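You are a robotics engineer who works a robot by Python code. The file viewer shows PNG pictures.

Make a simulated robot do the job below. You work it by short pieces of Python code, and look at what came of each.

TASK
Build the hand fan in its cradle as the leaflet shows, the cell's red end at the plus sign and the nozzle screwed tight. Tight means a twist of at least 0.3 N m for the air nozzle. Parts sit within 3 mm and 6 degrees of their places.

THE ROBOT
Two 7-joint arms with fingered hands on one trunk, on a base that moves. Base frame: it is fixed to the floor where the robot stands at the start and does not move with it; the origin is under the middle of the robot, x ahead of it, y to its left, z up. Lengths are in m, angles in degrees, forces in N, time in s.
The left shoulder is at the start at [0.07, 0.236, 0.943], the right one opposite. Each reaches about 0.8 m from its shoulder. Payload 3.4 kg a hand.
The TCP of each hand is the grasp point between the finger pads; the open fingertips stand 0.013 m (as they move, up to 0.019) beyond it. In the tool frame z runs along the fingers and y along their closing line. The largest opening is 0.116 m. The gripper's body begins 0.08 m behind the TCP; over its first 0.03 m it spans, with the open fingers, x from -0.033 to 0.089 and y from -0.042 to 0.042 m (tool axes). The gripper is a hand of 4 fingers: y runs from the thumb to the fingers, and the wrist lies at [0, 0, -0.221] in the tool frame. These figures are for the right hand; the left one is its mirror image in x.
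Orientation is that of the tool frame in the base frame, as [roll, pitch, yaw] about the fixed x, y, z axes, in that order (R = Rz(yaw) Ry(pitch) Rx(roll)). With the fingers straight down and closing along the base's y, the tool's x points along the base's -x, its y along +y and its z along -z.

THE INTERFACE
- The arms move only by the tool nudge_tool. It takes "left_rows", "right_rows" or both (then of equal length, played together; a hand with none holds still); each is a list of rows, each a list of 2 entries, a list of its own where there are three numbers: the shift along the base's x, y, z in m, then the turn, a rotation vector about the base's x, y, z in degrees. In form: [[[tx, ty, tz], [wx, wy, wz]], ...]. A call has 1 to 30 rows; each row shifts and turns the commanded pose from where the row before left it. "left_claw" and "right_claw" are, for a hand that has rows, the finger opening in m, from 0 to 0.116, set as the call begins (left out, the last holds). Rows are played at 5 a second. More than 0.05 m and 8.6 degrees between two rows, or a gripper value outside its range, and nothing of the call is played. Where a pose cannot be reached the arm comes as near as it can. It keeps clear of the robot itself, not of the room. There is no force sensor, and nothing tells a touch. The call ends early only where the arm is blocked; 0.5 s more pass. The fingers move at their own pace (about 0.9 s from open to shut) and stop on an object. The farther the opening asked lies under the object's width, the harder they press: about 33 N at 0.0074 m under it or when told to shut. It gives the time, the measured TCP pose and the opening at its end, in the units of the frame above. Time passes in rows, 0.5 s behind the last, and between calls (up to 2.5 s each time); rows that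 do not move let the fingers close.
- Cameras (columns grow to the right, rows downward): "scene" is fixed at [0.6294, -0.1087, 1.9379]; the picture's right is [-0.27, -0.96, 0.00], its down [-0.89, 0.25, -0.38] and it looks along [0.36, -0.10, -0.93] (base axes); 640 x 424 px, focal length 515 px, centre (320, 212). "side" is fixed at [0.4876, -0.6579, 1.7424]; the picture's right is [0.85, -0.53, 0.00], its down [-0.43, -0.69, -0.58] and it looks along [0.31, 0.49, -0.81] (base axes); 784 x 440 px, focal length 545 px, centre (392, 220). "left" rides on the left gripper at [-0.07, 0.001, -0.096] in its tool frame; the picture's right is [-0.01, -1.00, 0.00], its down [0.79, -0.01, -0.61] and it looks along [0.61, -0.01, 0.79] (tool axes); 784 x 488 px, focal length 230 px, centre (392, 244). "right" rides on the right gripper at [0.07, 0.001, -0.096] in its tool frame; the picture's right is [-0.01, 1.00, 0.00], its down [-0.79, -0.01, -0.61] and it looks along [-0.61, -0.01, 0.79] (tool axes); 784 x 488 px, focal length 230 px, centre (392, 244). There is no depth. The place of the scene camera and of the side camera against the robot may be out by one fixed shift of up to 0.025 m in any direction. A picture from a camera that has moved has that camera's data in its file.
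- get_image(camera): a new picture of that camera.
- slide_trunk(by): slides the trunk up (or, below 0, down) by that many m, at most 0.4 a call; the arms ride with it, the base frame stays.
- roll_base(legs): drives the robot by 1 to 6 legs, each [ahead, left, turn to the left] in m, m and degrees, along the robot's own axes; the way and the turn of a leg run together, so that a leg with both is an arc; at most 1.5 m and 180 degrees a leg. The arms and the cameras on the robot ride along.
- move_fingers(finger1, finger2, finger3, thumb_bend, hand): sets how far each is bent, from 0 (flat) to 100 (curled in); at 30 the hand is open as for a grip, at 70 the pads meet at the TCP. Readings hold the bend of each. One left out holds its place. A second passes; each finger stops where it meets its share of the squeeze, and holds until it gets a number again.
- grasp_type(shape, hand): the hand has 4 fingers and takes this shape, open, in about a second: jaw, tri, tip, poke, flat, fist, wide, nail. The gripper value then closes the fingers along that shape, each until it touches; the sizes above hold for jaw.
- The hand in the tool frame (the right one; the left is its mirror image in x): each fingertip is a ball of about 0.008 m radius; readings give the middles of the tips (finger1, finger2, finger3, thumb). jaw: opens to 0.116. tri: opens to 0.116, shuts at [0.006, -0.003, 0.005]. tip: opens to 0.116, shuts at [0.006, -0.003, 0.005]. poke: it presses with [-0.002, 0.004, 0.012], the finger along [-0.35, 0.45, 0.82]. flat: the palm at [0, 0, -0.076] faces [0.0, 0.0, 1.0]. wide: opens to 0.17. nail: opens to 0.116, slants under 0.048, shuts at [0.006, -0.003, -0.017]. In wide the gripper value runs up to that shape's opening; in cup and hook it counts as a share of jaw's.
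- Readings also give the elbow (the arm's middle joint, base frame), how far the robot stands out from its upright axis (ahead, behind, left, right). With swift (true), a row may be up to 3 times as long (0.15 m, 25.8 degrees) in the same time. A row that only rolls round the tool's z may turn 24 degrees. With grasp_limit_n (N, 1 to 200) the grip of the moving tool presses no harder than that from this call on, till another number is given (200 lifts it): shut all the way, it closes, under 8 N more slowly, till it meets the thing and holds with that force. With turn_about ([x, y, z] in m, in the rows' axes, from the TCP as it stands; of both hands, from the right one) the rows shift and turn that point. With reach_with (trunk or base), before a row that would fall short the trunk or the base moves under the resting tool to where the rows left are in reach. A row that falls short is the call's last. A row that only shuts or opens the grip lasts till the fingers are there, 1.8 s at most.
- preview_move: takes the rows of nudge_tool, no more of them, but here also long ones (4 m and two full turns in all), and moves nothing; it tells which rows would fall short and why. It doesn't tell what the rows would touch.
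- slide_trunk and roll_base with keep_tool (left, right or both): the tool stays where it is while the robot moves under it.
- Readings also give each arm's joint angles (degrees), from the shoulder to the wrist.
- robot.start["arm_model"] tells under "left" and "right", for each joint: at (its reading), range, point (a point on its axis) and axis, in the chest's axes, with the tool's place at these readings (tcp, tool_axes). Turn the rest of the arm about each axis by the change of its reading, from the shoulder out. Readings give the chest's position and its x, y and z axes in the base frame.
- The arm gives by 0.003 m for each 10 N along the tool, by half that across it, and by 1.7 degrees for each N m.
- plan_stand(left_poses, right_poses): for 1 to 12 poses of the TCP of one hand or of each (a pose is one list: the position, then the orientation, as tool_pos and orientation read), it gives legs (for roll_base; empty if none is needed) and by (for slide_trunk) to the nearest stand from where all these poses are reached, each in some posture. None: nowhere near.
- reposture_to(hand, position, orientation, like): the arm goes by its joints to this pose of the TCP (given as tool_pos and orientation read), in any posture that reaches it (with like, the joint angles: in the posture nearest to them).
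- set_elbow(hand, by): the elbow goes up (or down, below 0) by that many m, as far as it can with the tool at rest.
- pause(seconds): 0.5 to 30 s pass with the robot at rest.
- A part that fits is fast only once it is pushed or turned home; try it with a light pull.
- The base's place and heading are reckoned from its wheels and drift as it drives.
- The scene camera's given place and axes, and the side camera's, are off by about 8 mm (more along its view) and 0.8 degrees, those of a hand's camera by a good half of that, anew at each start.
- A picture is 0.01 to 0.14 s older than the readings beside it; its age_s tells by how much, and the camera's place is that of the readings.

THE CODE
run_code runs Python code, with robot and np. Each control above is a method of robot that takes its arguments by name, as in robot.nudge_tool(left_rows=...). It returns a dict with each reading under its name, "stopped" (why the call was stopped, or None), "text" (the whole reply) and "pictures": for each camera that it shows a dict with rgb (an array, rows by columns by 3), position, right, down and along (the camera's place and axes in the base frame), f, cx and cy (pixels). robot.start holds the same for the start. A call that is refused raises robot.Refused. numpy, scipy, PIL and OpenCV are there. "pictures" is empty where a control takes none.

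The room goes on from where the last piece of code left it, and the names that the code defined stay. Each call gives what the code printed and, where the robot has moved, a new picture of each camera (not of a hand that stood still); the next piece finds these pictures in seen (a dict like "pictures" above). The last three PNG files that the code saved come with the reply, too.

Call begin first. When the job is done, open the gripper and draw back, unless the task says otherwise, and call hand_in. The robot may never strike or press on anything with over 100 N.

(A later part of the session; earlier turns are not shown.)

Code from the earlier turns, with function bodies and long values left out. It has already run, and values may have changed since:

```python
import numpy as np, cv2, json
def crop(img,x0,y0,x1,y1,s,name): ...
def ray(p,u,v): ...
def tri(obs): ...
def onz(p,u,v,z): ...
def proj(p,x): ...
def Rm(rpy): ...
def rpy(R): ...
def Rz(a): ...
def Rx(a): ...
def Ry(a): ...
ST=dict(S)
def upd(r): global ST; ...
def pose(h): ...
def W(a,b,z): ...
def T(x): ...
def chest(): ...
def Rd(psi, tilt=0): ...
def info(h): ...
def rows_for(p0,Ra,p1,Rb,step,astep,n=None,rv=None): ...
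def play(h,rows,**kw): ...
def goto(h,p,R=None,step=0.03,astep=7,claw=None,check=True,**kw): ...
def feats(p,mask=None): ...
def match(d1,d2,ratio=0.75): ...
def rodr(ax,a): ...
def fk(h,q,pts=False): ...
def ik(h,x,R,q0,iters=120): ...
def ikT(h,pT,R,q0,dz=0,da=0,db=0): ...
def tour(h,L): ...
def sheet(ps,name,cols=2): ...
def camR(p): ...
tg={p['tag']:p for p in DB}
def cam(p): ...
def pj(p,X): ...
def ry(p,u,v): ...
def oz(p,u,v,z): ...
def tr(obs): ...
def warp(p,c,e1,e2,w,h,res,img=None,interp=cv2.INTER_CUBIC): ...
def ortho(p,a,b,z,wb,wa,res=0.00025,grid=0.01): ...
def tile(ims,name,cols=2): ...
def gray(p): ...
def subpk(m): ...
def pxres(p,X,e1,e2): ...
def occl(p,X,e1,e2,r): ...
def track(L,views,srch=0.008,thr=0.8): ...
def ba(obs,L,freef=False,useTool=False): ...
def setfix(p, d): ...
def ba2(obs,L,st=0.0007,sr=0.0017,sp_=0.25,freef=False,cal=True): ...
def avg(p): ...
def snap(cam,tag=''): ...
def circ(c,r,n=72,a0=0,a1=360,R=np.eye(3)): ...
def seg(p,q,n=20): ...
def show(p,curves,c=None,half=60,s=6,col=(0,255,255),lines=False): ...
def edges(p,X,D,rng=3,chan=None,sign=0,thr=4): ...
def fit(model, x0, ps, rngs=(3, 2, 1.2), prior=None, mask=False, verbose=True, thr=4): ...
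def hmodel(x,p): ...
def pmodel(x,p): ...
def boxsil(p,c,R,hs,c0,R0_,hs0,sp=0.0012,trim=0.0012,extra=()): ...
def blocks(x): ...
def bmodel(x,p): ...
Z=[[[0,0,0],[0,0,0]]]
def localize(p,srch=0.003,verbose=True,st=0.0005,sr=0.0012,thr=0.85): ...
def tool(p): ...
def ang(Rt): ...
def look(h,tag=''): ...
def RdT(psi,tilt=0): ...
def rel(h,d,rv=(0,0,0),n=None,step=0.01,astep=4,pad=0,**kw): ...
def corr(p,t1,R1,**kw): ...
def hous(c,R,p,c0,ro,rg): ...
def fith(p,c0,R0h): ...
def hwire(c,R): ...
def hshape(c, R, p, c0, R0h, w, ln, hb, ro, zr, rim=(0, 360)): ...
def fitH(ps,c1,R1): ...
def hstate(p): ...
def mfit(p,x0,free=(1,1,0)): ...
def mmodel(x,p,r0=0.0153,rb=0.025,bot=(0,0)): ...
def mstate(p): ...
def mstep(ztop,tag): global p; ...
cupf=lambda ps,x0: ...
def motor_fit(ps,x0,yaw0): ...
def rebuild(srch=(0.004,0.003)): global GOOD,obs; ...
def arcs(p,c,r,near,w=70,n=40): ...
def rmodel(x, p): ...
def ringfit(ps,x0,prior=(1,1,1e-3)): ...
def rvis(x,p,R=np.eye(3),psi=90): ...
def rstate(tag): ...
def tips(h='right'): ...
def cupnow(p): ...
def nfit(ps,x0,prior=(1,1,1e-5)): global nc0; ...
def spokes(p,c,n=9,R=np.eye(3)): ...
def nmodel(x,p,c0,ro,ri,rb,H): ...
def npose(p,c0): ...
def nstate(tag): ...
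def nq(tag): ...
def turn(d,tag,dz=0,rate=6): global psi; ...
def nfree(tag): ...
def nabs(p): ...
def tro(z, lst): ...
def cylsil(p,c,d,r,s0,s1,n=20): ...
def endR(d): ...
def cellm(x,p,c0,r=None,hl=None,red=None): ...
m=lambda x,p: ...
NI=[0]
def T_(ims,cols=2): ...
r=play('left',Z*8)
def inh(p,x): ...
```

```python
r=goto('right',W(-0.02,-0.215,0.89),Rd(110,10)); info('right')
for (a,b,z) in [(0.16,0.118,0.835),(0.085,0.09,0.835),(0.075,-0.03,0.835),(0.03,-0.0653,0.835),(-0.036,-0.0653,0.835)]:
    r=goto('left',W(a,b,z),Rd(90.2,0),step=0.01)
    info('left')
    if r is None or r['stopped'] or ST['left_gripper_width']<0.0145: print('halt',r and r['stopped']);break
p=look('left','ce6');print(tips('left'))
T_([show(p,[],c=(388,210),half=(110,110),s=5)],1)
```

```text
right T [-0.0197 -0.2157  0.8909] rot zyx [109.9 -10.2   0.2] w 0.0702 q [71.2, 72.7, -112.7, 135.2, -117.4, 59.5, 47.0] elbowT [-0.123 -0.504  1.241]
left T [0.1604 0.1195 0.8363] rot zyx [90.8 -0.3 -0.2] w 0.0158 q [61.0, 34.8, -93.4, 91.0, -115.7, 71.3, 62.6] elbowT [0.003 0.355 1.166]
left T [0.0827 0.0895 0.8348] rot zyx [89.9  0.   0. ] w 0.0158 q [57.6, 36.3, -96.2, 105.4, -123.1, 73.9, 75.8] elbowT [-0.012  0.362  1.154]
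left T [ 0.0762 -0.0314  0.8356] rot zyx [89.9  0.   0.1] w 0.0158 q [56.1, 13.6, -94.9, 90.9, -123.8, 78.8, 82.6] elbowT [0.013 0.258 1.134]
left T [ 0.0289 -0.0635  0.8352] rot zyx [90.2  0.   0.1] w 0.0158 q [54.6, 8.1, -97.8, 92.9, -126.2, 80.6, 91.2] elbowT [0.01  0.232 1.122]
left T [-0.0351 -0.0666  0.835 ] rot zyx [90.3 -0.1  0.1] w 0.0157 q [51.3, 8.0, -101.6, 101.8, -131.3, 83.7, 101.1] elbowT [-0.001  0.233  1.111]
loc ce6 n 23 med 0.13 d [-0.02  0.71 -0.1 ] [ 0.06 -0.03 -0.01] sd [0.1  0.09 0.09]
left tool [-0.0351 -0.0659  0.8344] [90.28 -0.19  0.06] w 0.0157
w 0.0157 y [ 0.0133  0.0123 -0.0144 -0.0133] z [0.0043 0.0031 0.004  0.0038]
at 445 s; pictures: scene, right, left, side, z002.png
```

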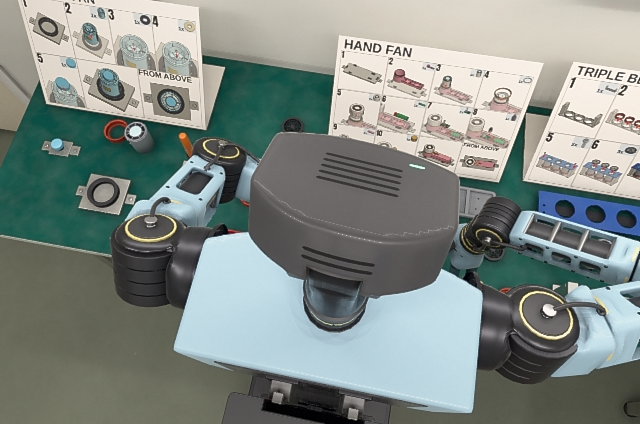

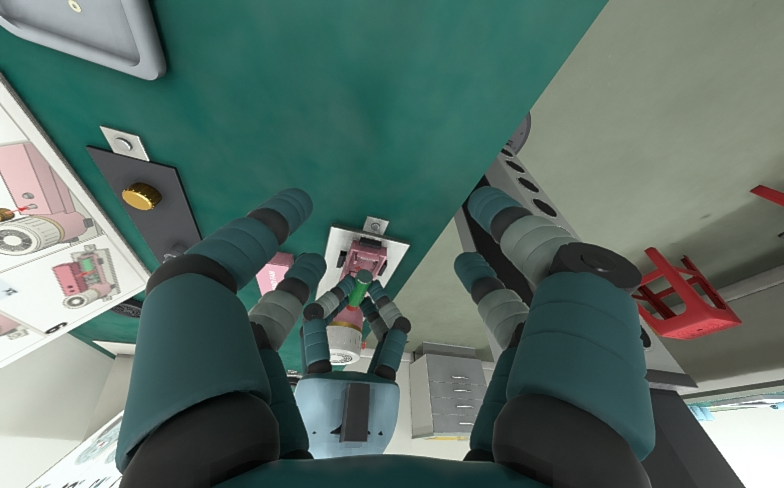

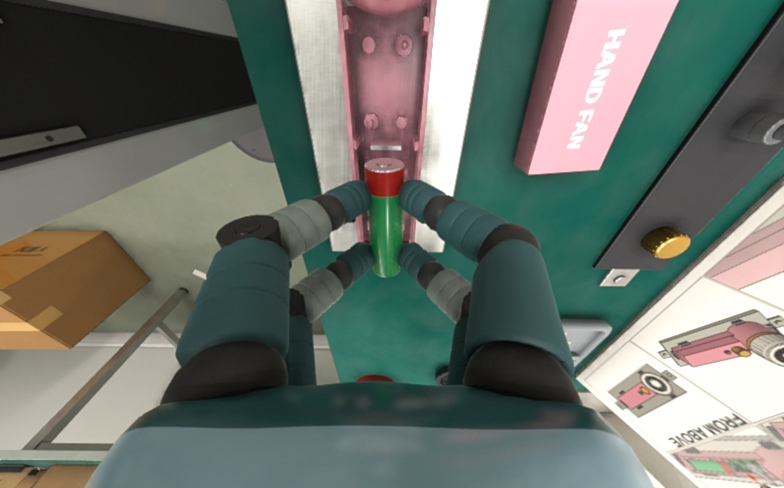

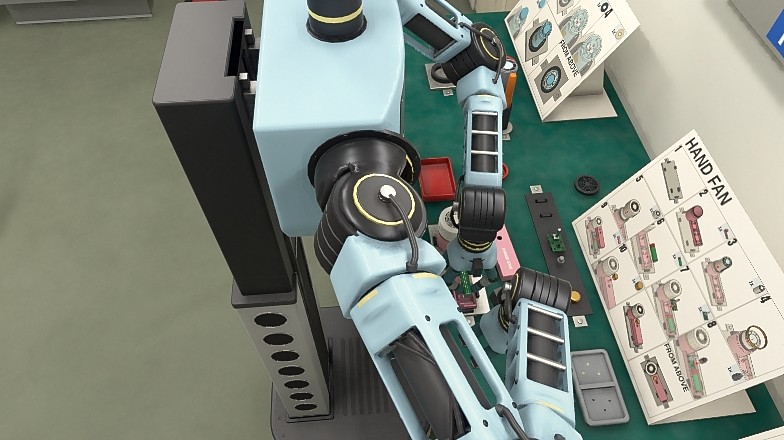

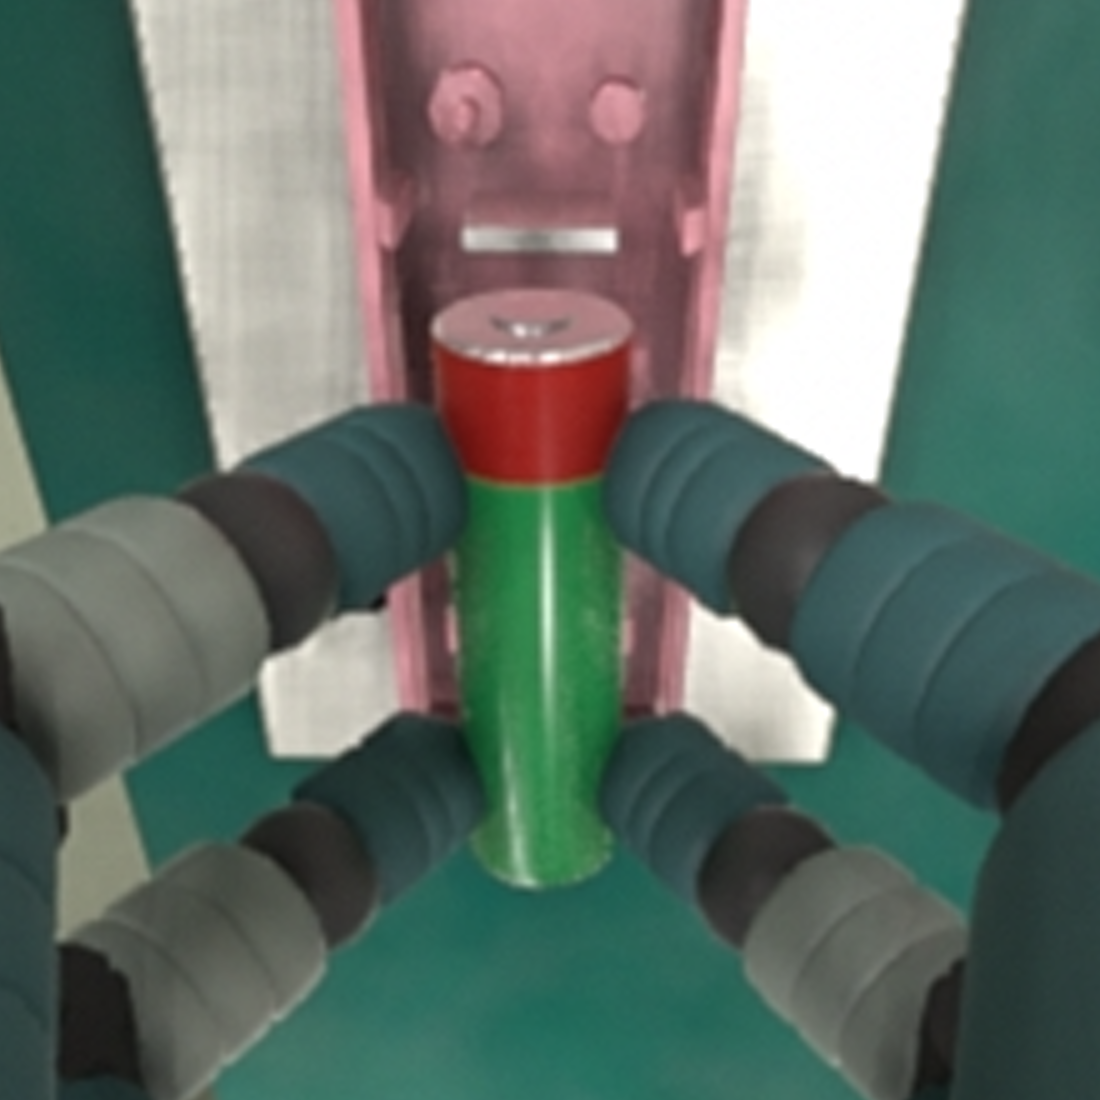

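```python
q=look('right','ce6r')
def cellfit(ps,c1,pitch=False,verbose=True):
    mm=lambda x,p:cellm(x,p,c1,0.0092,0.0321)
    x=fit(mm,[*c1,0,0],ps,(2.5,1.5,1.0),prior=[.003,.003,.003,2,1 if pitch else 0.02],mask=False,verbose=verbose)
    return x,mm
c1=tool(tg['ce6'])[0]+[0,0,-0.009]
x,mm=cellfit([tg['ce6']],c1);print(inh(tg['ce6'],x))
x,mm=cellfit([tg['ce6'],q],c1,True);print(inh(tg['ce6'],x))
def rect(a0,a1,b0,b1,z,n=12):
    P=[(a0,b0,z),(a1,b0,z),(a1,b1,z),(a0,b1,z)];return [seg(P[i],P[(i+1)%4],n) for i in range(4)]
PL=rect(-0.044,-0.028,-0.0322,-0.030,0.806,8)+rect(-0.044,-0.028,-0.1006,-0.0984,0.806,8)
T_([show(tg['ce6'],mm(x,tg['ce6'])+PL,c=(388,205),half=(45,80),s=6),show(q,mm(x,q)+PL,c=pj(q,[-0.036,-0.075,0.815]),half=(45,40),s=12)[:, 270:810]],2)
T_([ortho(tg[t],-0.036,-0.031,0.806,0.03,0.05,0.0001,0.005) for t in ['ce6','i0','i1','i2']],4)
```

```text
loc ce6r n 19 med 0.14 d [-0.21 -0.16 -0.38] [ 0.06 -0.   -0.01] sd [0.19 0.17 0.16]
right tool [-0.0201 -0.215   0.8899] [109.88 -10.24   0.18] w 0.0702
fit [-0.0355 -0.0669  0.8235  0.9538 -0.0011] n 67 med 0.157
[ 1.0676  0.4284 10.8795]
fit [-0.0354 -0.0655  0.8257  1.0131  1.6278] n 120 med 0.264
[-0.3351  0.3728  8.7403]
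at 445 s; pictures: z003.png, z004.png
```

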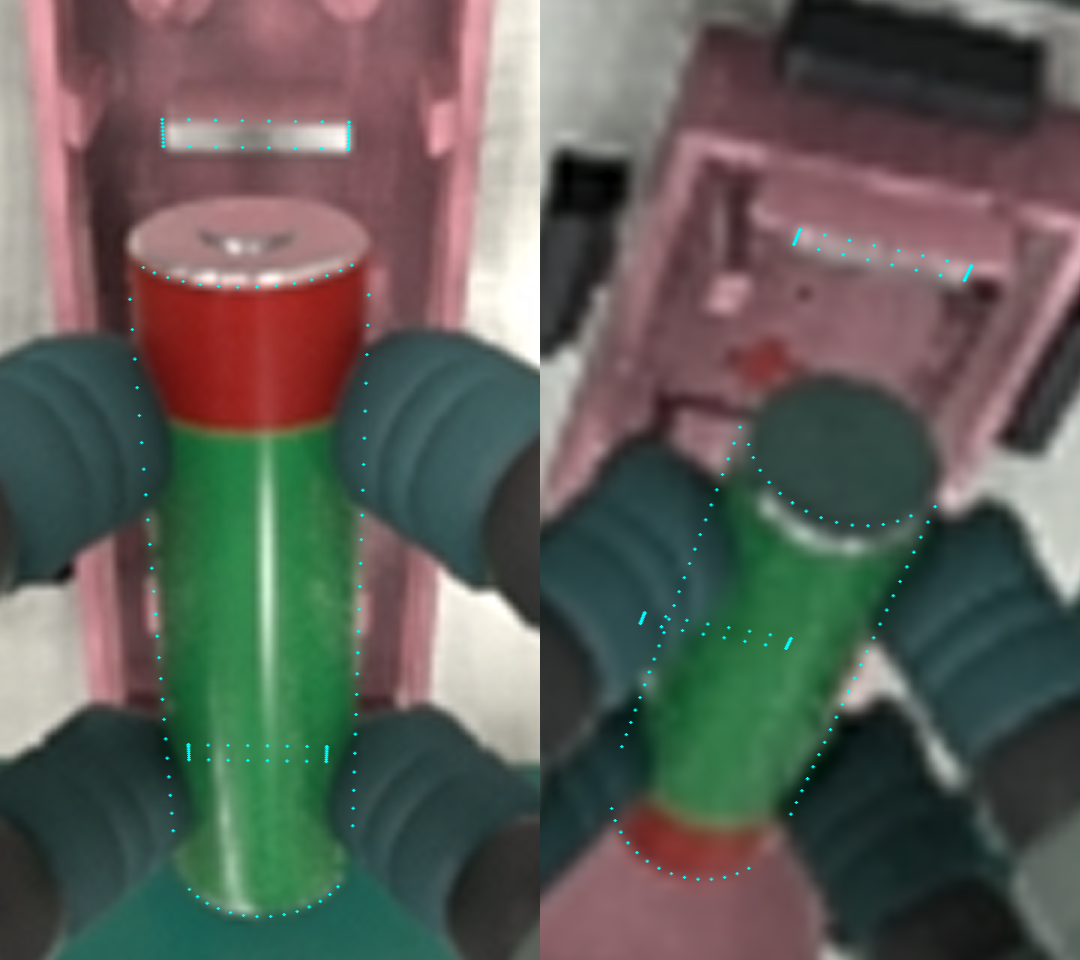

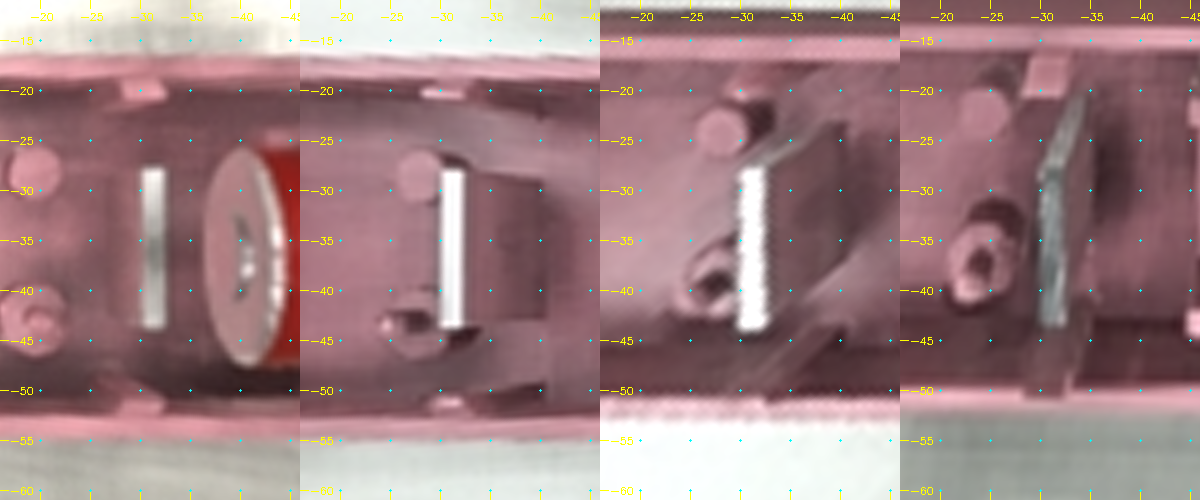

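```python
r=rel('left',[-0.0004,0.0003,-0.009],[0,0,-1.0],step=0.003,pad=1)
p=look('left','ce7');q=look('right','ce7r');print(tips('left'))
c1=tool(p)[0]+[0,0,-0.009]
x,mm=cellfit([p],c1);print(inh(p,x))
x,mm=cellfit([p,q],c1,True);print(inh(p,x))
T_([show(p,PL,c=(388,205),half=(45,80),s=6),show(q,PL,c=pj(q,[-0.036,-0.075,0.815]),half=(45,40),s=12)[:, 270:810]],2)
T_([ortho(p,-0.036,-0.036,z,0.03,0.04,0.00005,0.005) for z in [0.806,0.8165]],2)
```

```text
loc ce7 n 22 med 0.16 d [-0.24 -0.12  0.14] [-0.01 -0.05 -0.04] sd [0.1  0.09 0.11]
left tool [-0.0355 -0.0653  0.8253] [89.35 -0.01 -0.19] w 0.0158
loc ce7r n 20 med 0.13 d [-0.19 -0.14 -0.34] [ 0.06 -0.01 -0.01] sd [0.18 0.16 0.16]
right tool [-0.0202 -0.2151  0.8899] [109.89 -10.24   0.17] w 0.0702
w 0.0158 y [ 0.0133  0.0123 -0.0144 -0.0133] z [0.0043 0.0031 0.004  0.0038]
fit [-0.0355 -0.0663  0.8143  0.5975 -0.0011] n 57 med 0.169
[ 1.0012  0.0225 10.9565]
fit [-0.0357 -0.065   0.8164  0.188   1.3459] n 119 med 0.278
[-0.2792  0.2161  8.8512]
at 447 s; pictures: scene, left, side, z005.png, z006.png
```

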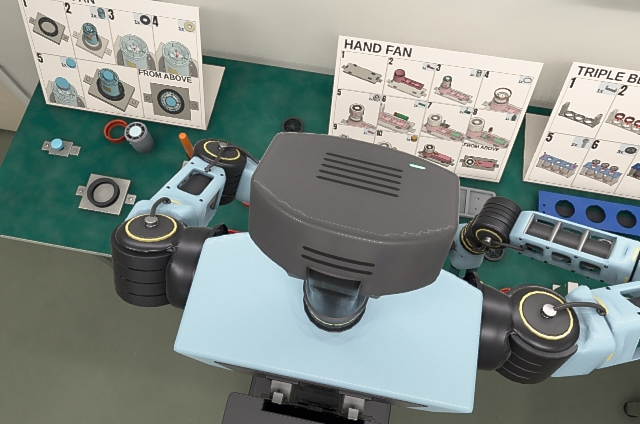

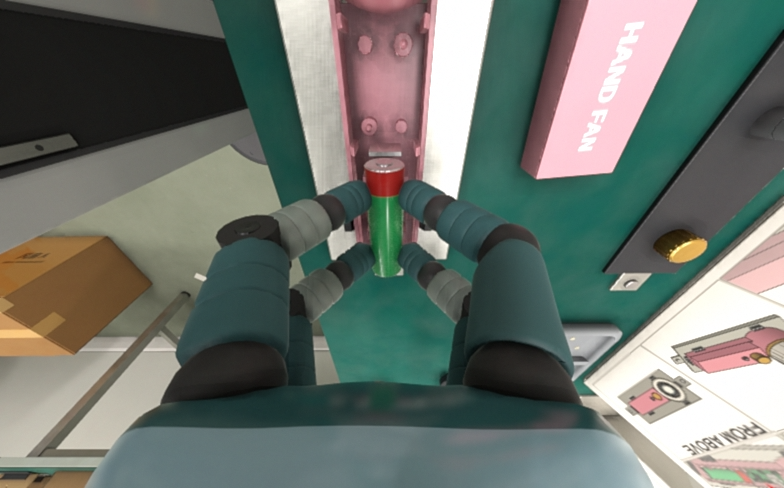

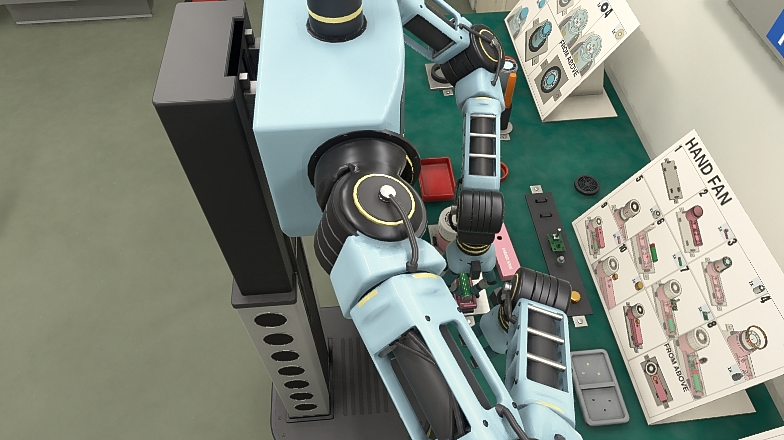

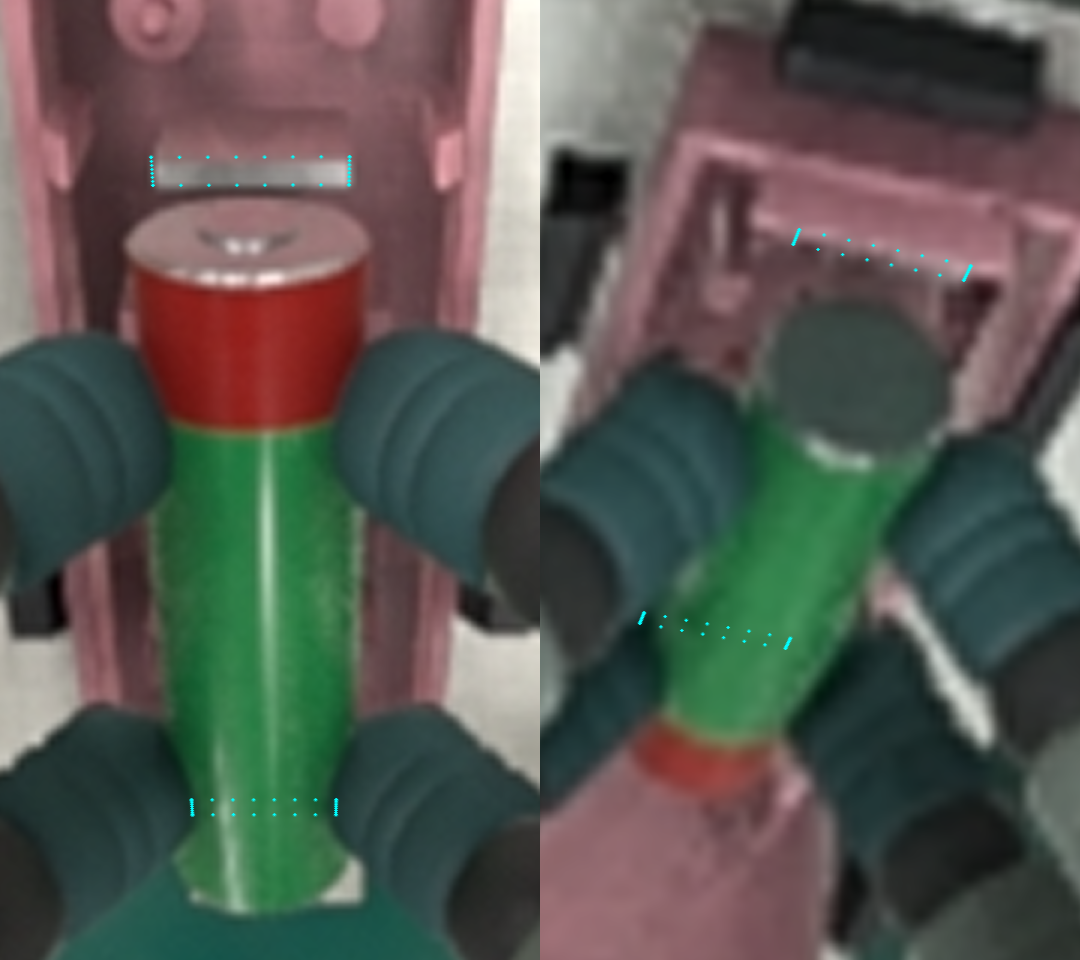

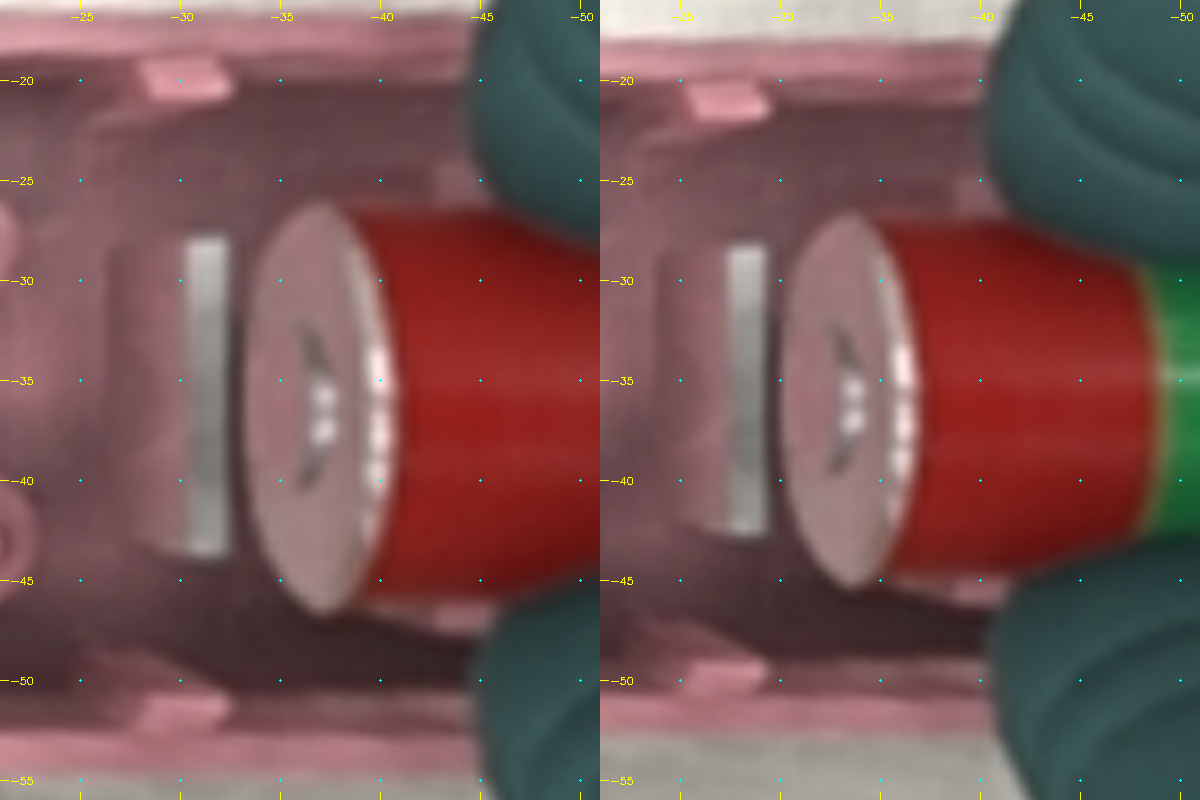

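```python
r=rel('left',[-0.0001,-0.0004,-0.0015],n=1,pad=1)
r=rel('left',[0,0,-0.005],step=0.002,pad=1)
p=look('left','ce8');q=look('right','ce8r');print(tips('left'))
T_([show(p,PL,c=(388,205),half=(45,80),s=6),show(q,PL,c=pj(q,[-0.036,-0.075,0.815]),half=(45,40),s=12)[:, 270:810]],2)
T_([ortho(p,-0.036,-0.036,z,0.03,0.04,0.00005,0.005) for z in [0.806,0.8105]],2)
```

```text
loc ce8 n 22 med 0.18 d [0.03 0.89 0.05] [ 0.02  0.02 -0.02] sd [0.1  0.09 0.12]
left tool [-0.036  -0.0657  0.8216] [89.39 -0.29 -0.26] w 0.016
loc ce8r n 19 med 0.13 d [-0.21 -0.23 -0.37] [ 0.07 -0.01 -0.01] sd [0.19 0.17 0.16]
right tool [-0.0204 -0.2151  0.8899] [109.88 -10.24   0.16] w 0.0702
w 0.0160 y [ 0.0136  0.0123 -0.0144 -0.0133] z [0.0031 0.0031 0.004  0.0038]
at 448 s; pictures: scene, left, side, z007.png, z008.png
```

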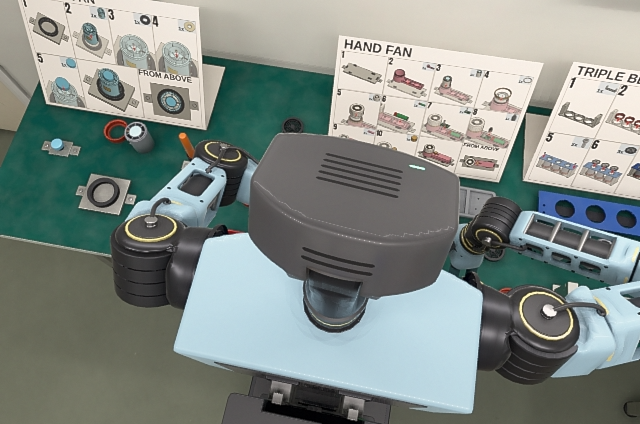

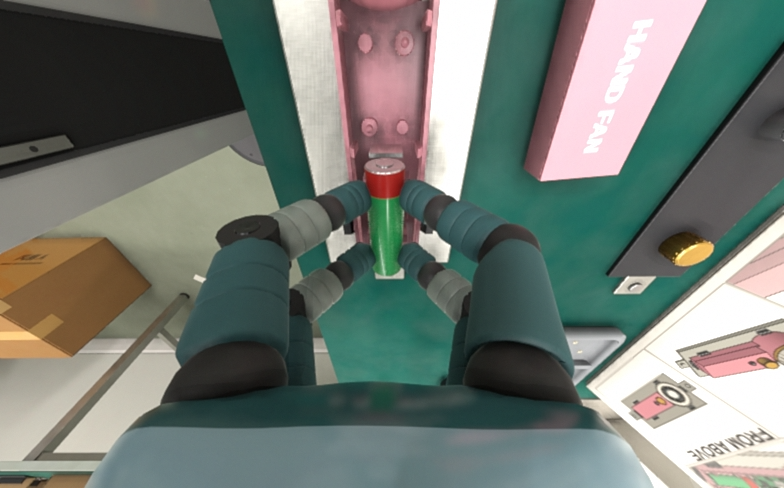

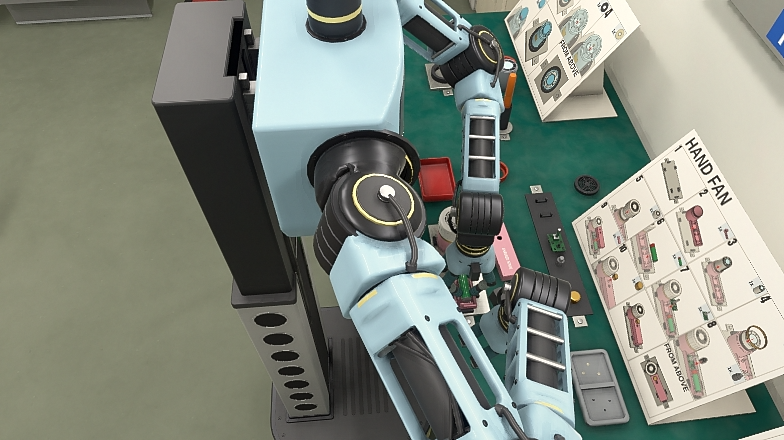

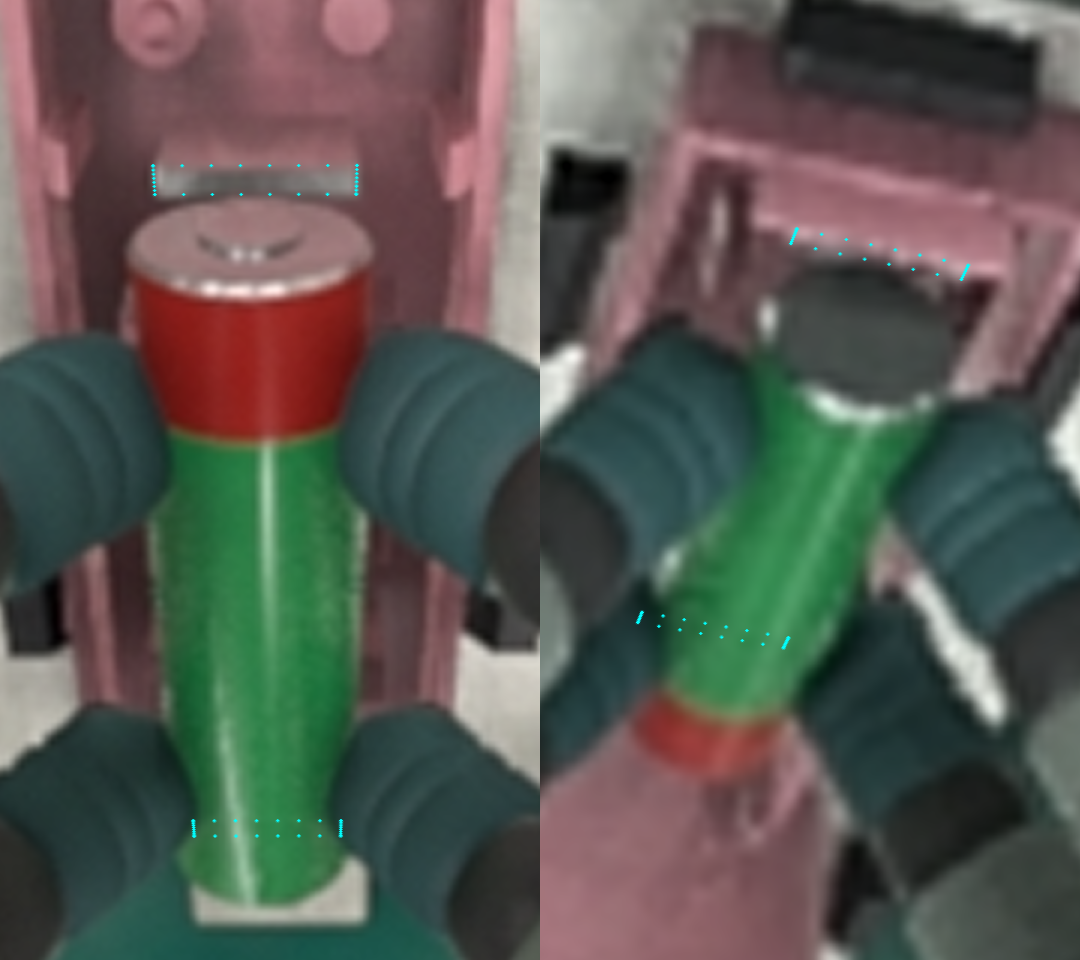

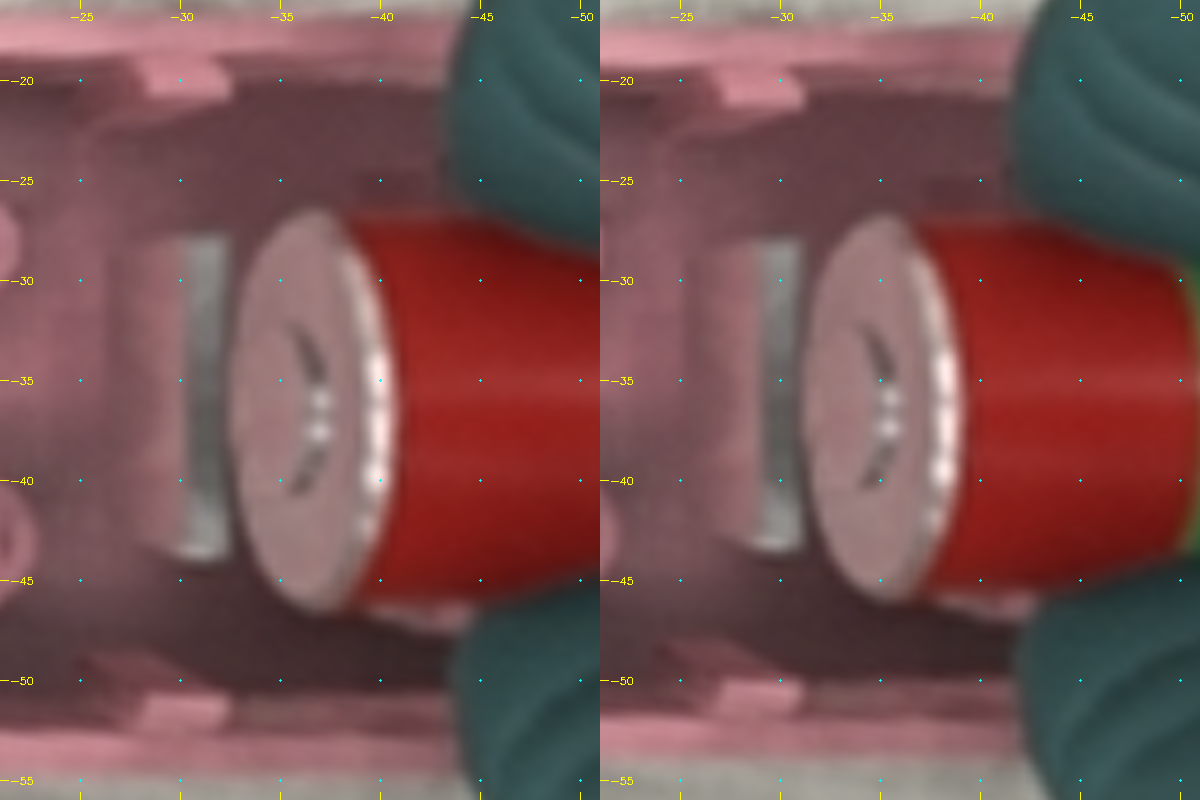

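```python
r=rel('left',[0,0,0.005],step=0.002,pad=1)
p=look('left','ce9');q=look('right','ce9r');print(tips('left'))
# finer model of the cell, calibrated on the rail views
def cellm2(x,p,c0,P):
    r,s1,s2,s3,rf,s4=P
    c=np.array(x[:3]);d=Rz(x[3])@Rx(x[4])@[0,1.,0];R=endR(d);R0=endR(np.array([0,1.,0]))
    o=cam(p)[0]-c0;a=np.degrees(np.arctan2(o@R0[:,1],o@R0[:,0]))
    out=cylsil(p,c,d,r,-0.008,0.006,10)+cylsil(p,c,d,r,0.027,0.030,4)
    out+=[circ(c+d*s2,r,10,a-35,a+35,R)]
    if o[1]>0: out+=[circ(c+d*s1,rf,20,a+180-75,a+180+75,R),circ(c+d*s3,r,12,a-50,a+50,R)]
    else: out+=[circ(c+d*s4,rf,20,a+180-75,a+180+75,R)]
    return out
c0=np.array([0.1751,0.1184,0.7957])
ps=[tg[t] for t in ['ce2','ce1','c0','e0','b1','b7','b0']]
y=fit(lambda y,p:cellm2([y[0],0.1184,y[1],y[2],0],p,c0,y[3:]),[0.1751,0.7957,0.2,0.0092,0.0315,0.019,-0.032,0.009,-0.0325],ps,(2,1.5,1.0),prior=[.002,.002,1,.0005,.002,.002,.002,.0005,.002])
print(y*1e3);PC=y[3:]
T_([show(p_,cellm2([y[0],0.1184,y[1],y[2],0],p_,c0,PC),c=c0,half=(35,70),s=5) for p_ in ps[:4]],4)
```

```text
loc ce9 n 20 med 0.15 d [-0.01  0.6   0.44] [0.03 0.04 0.  ] sd [0.1  0.09 0.11]
left tool [-0.0365 -0.0658  0.8236] [89.34 -0.1  -0.21] w 0.0154
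loc ce9r n 19 med 0.14 d [-0.17 -0.17 -0.36] [ 0.05  0.   -0.01] sd [0.19 0.17 0.16]
right tool [-0.0201 -0.215   0.89  ] [109.88 -10.23   0.19] w 0.0702
w 0.0154 y [ 0.014   0.0131 -0.0144 -0.0133] z [0.004  0.0047 0.004  0.0038]
fit [ 0.175   0.7962  0.3719  0.0092  0.0309  0.0203 -0.0315  0.0097 -0.0306] n 396 med 0.203
[175.0183 796.1796 371.8959   9.2392  30.8841  20.325  -31.5004   9.6853 -30.5672]
at 449 s; pictures: scene, side, z009.png
```

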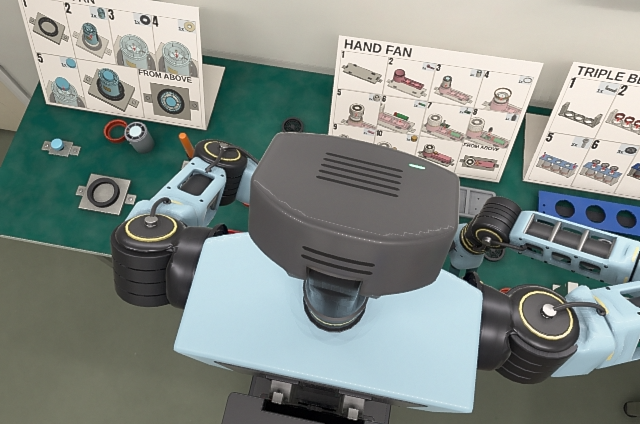

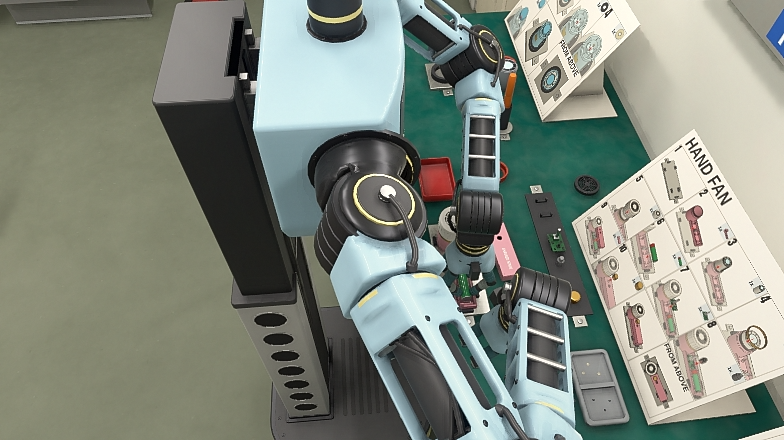

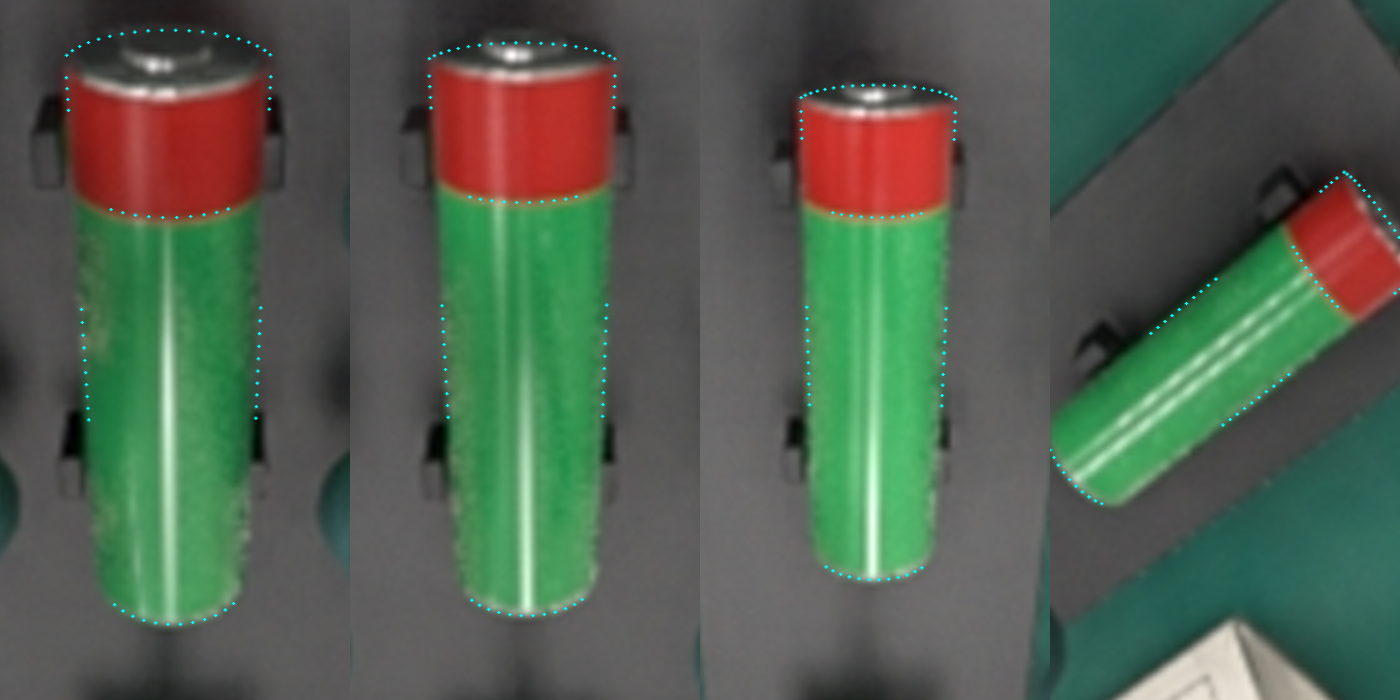

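```python
PC=np.array([0.0092,0.0315,0.0203,-0.0315,0.009,-0.032])
ims=[]
for t in ['ce6','ce7','ce8','ce9']:
    p,q=tg[t],tg[t+'r'];c1=tool(p)[0]+[0,0,-0.0085]
    mm=lambda x,p:cellm2(x,p,c1,PC)
    x=fit(mm,[*c1,0,0 if t<'ce8' else 3],[p,q],(2.5,1.5,1.0),prior=[.003,.003,.003,2,4]);print(t,inh(p,x))
    if t in('ce7','ce9'): ims+=[show(p,mm(x,p),c=(388,215),half=(30,70),s=6),show(q,mm(x,q)+PL,c=pj(q,[-0.036,-0.075,0.815]),half=(15,35),s=12)]
T_(ims,4)
```

```text
fit [-0.0352 -0.0643  0.8271  1.3274  1.321 ] n 111 med 0.221
ce6 [-1.5762  0.0914  7.2805]
fit [-0.0358 -0.0638  0.8179  0.3447  0.9757] n 113 med 0.215
ce7 [-1.4909  0.3264  7.3849]
fit [-0.0362 -0.0643  0.814   0.3049  3.6084] n 118 med 0.232
ce8 [-1.375   0.2414  7.6484]
fit [-0.0367 -0.066   0.8153  1.2047  3.4703] n 83 med 0.291
ce9 [0.2427 0.2569 8.2804]
at 449 s; pictures: z010.png
```

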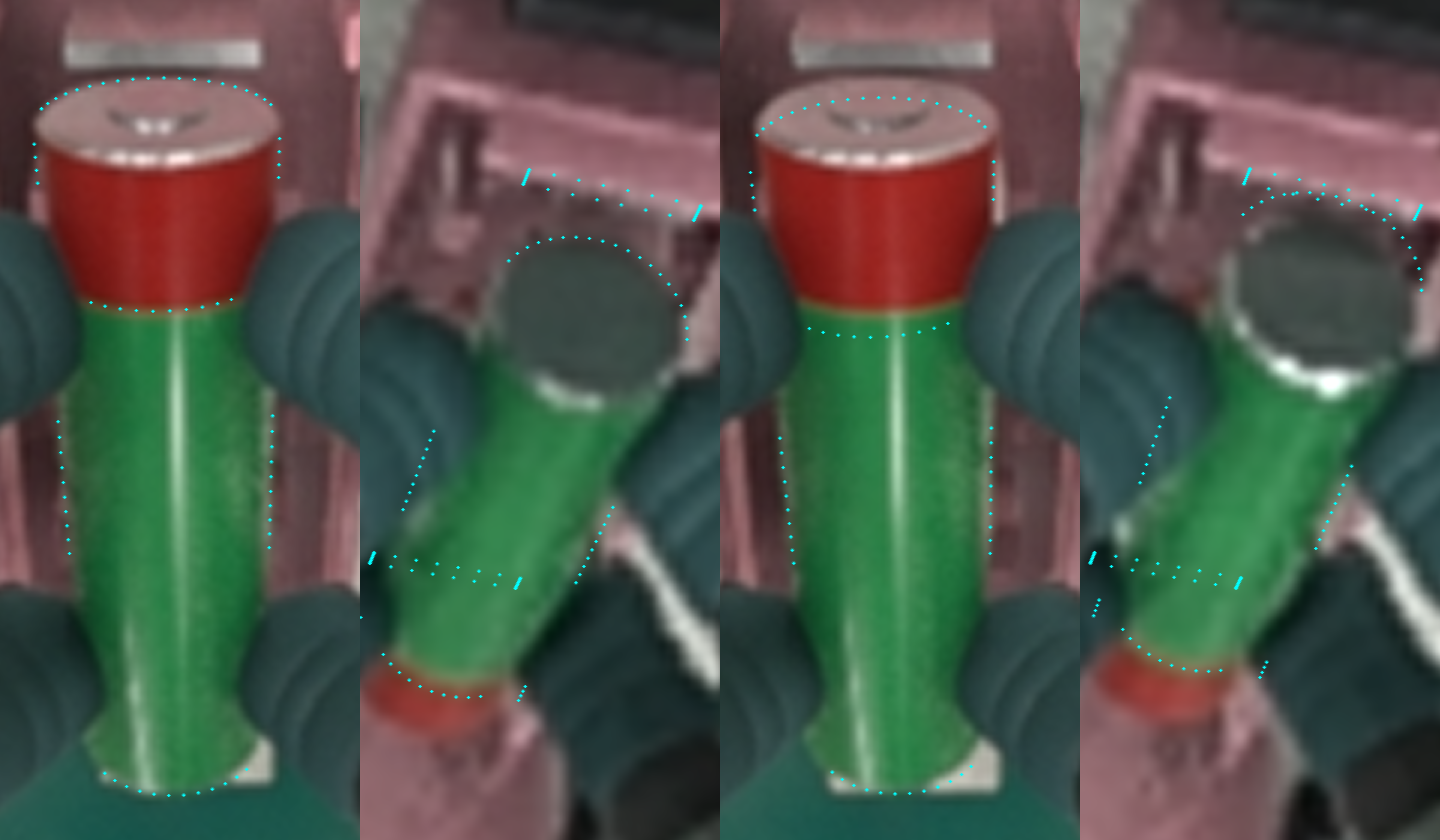

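```python
p,q=tg['ce9'],tg['ce9r'];c1=tool(p)[0]+[0,0.0015,-0.0075]
mm=lambda x,p:cellm2(x,p,c1,PC)
x=fit(mm,[*c1,0.3,1.5],[p,q],(2.0,1.5,1.0),prior=[.003,.003,.003,2,4]);print(inh(p,x))
r=rel('left',[0.0003,-0.0010,0],n=1,pad=1)
p=look('left','ce10')
r=rel('left',[0,0,-0.0025],n=2,pad=1)
p=look('left','ce11');q=look('right','ce11r');print(tips('left'))
c1=tool(p)[0]+[0,0.0015,-0.0075]
x=fit(mm,[*c1,0.3,1.5],[p,q],(2.0,1.5,1.0),prior=[.003,.003,.003,2,4]);print(inh(p,x))
T_([show(p,mm(x,p),c=(388,215),half=(30,70),s=6),show(q,mm(x,q)+PL,c=pj(q,[-0.036,-0.075,0.815]),half=(15,35),s=12),show(q,[],c=pj(q,[-0.036,-0.075,0.815]),half=(15,35),s=12)],3)
```

```text
fit [-0.0369 -0.0645  0.8154 -0.15    1.6168] n 105 med 0.27
[-1.249   0.409   8.2152]
loc ce10 n 22 med 0.18 d [-0.08  0.18 -0.12] [ 0.05  0.04 -0.04] sd [0.1  0.09 0.1 ]
left tool [-0.0356 -0.0674  0.8236] [89.39 -0.06 -0.23] w 0.0154
loc ce11 n 20 med 0.23 d [-0.16  0.71  0.63] [ 0.01 -0.02  0.01] sd [0.11 0.09 0.1 ]
left tool [-0.0358 -0.0673  0.8218] [89.37 -0.03 -0.24] w 0.0154
loc ce11r n 20 med 0.13 d [-0.23 -0.17 -0.37] [ 0.07 -0.01 -0.01] sd [0.18 0.16 0.16]
right tool [-0.0202 -0.215   0.8899] [109.89 -10.24   0.17] w 0.0702
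w 0.0154 y [ 0.014   0.0131 -0.0144 -0.0133] z [0.004  0.0047 0.004  0.0038]
fit [-0.0361 -0.066   0.8138  0.2764  1.372 ] n 112 med 0.256
[-1.338   0.3058  8.0002]
at 450 s; pictures: scene, side, z011.png
```

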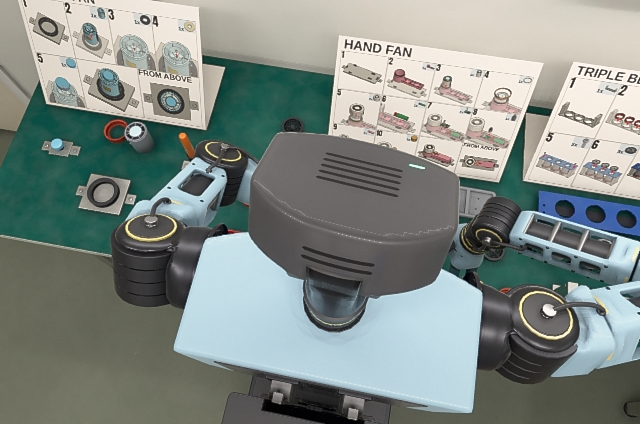

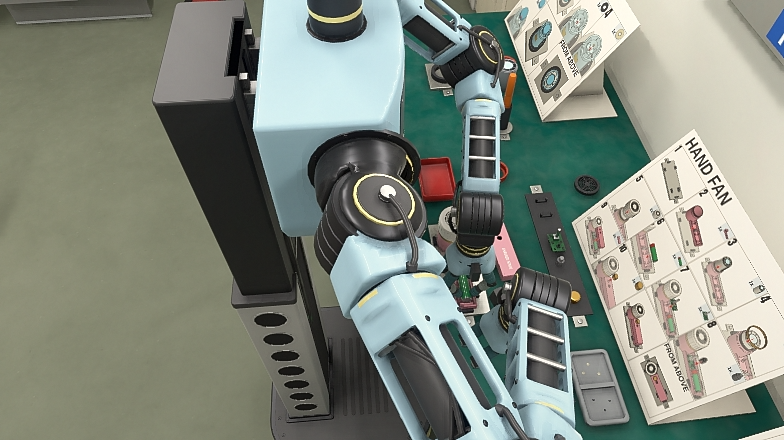

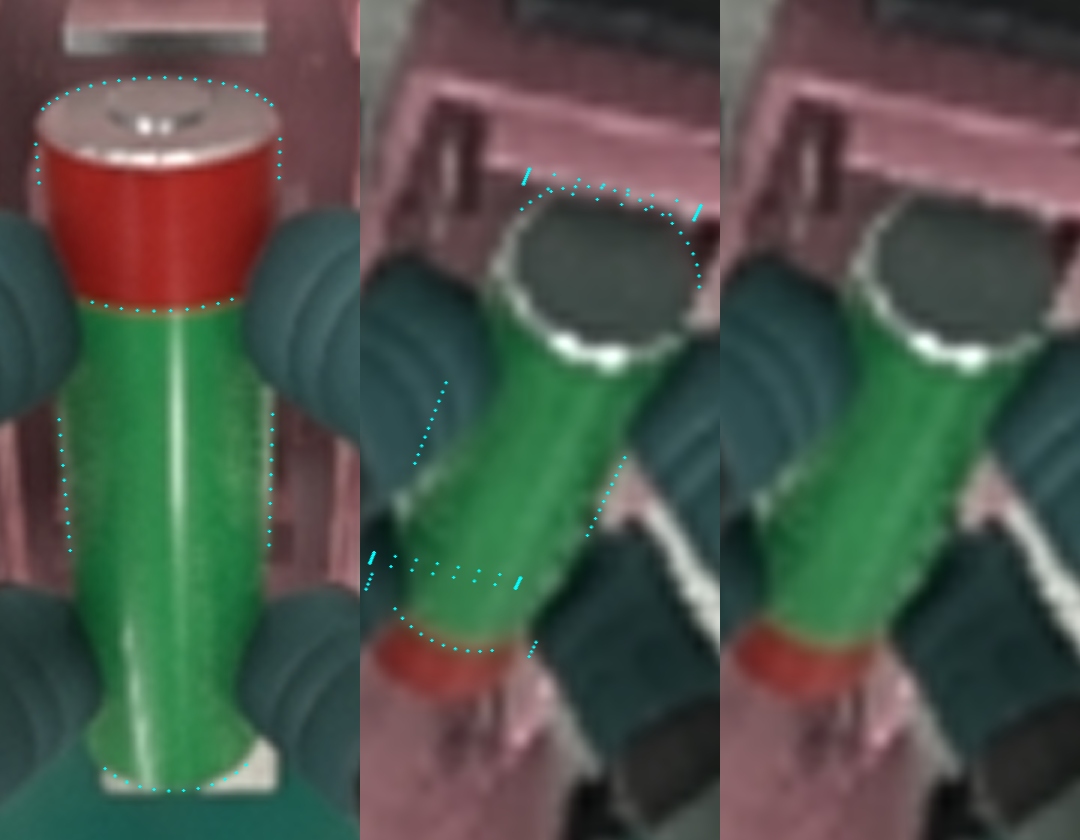

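```python
def cellstep(dz,tag,db=0,da=0):
    global x
    r=rel('left',[da,db,dz],step=0.0015,pad=1)
    p=look('left',tag);q=look('right',tag+'r');print(tips('left'))
    c1=tool(p)[0]+[0,0.0013,-0.008]
    mm=lambda x,p:cellm2(x,p,c1,PC)[:(None if p['cam']=='left' else -1)]
    x=fit(mm,[*c1,0.3,1.5],[p,q],(2.0,1.5,1.0),prior=[.003,.003,.003,2,4]);print(inh(p,x))
    T_([show(p,[],c=(388,215),half=(30,70),s=6),show(p,mm(x,p),c=(388,215),half=(30,70),s=6),show(q,[],c=pj(q,[-0.036,-0.075,0.815]),half=(15,35),s=12)],3)
cellstep(-0.003,'ce12')
```

```text
loc ce12 n 21 med 0.2 d [-0.07  0.2  -0.22] [-0.01 -0.01 -0.  ] sd [0.11 0.09 0.12]
left tool [-0.0354 -0.0671  0.8192] [89.38 -0.03 -0.22] w 0.0154
loc ce12r n 19 med 0.14 d [-0.14 -0.16 -0.39] [ 0.06 -0.01 -0.02] sd [0.19 0.17 0.16]
right tool [-0.0202 -0.215   0.8899] [109.88 -10.23   0.17] w 0.0702
w 0.0154 y [ 0.014   0.0131 -0.0144 -0.0133] z [0.004  0.0047 0.004  0.0038]
fit [-0.0358 -0.0658  0.811  -0.1299  1.5152] n 96 med 0.202
[-1.2893  0.4651  8.1206]
at 451 s; pictures: scene, side, z012.png
```

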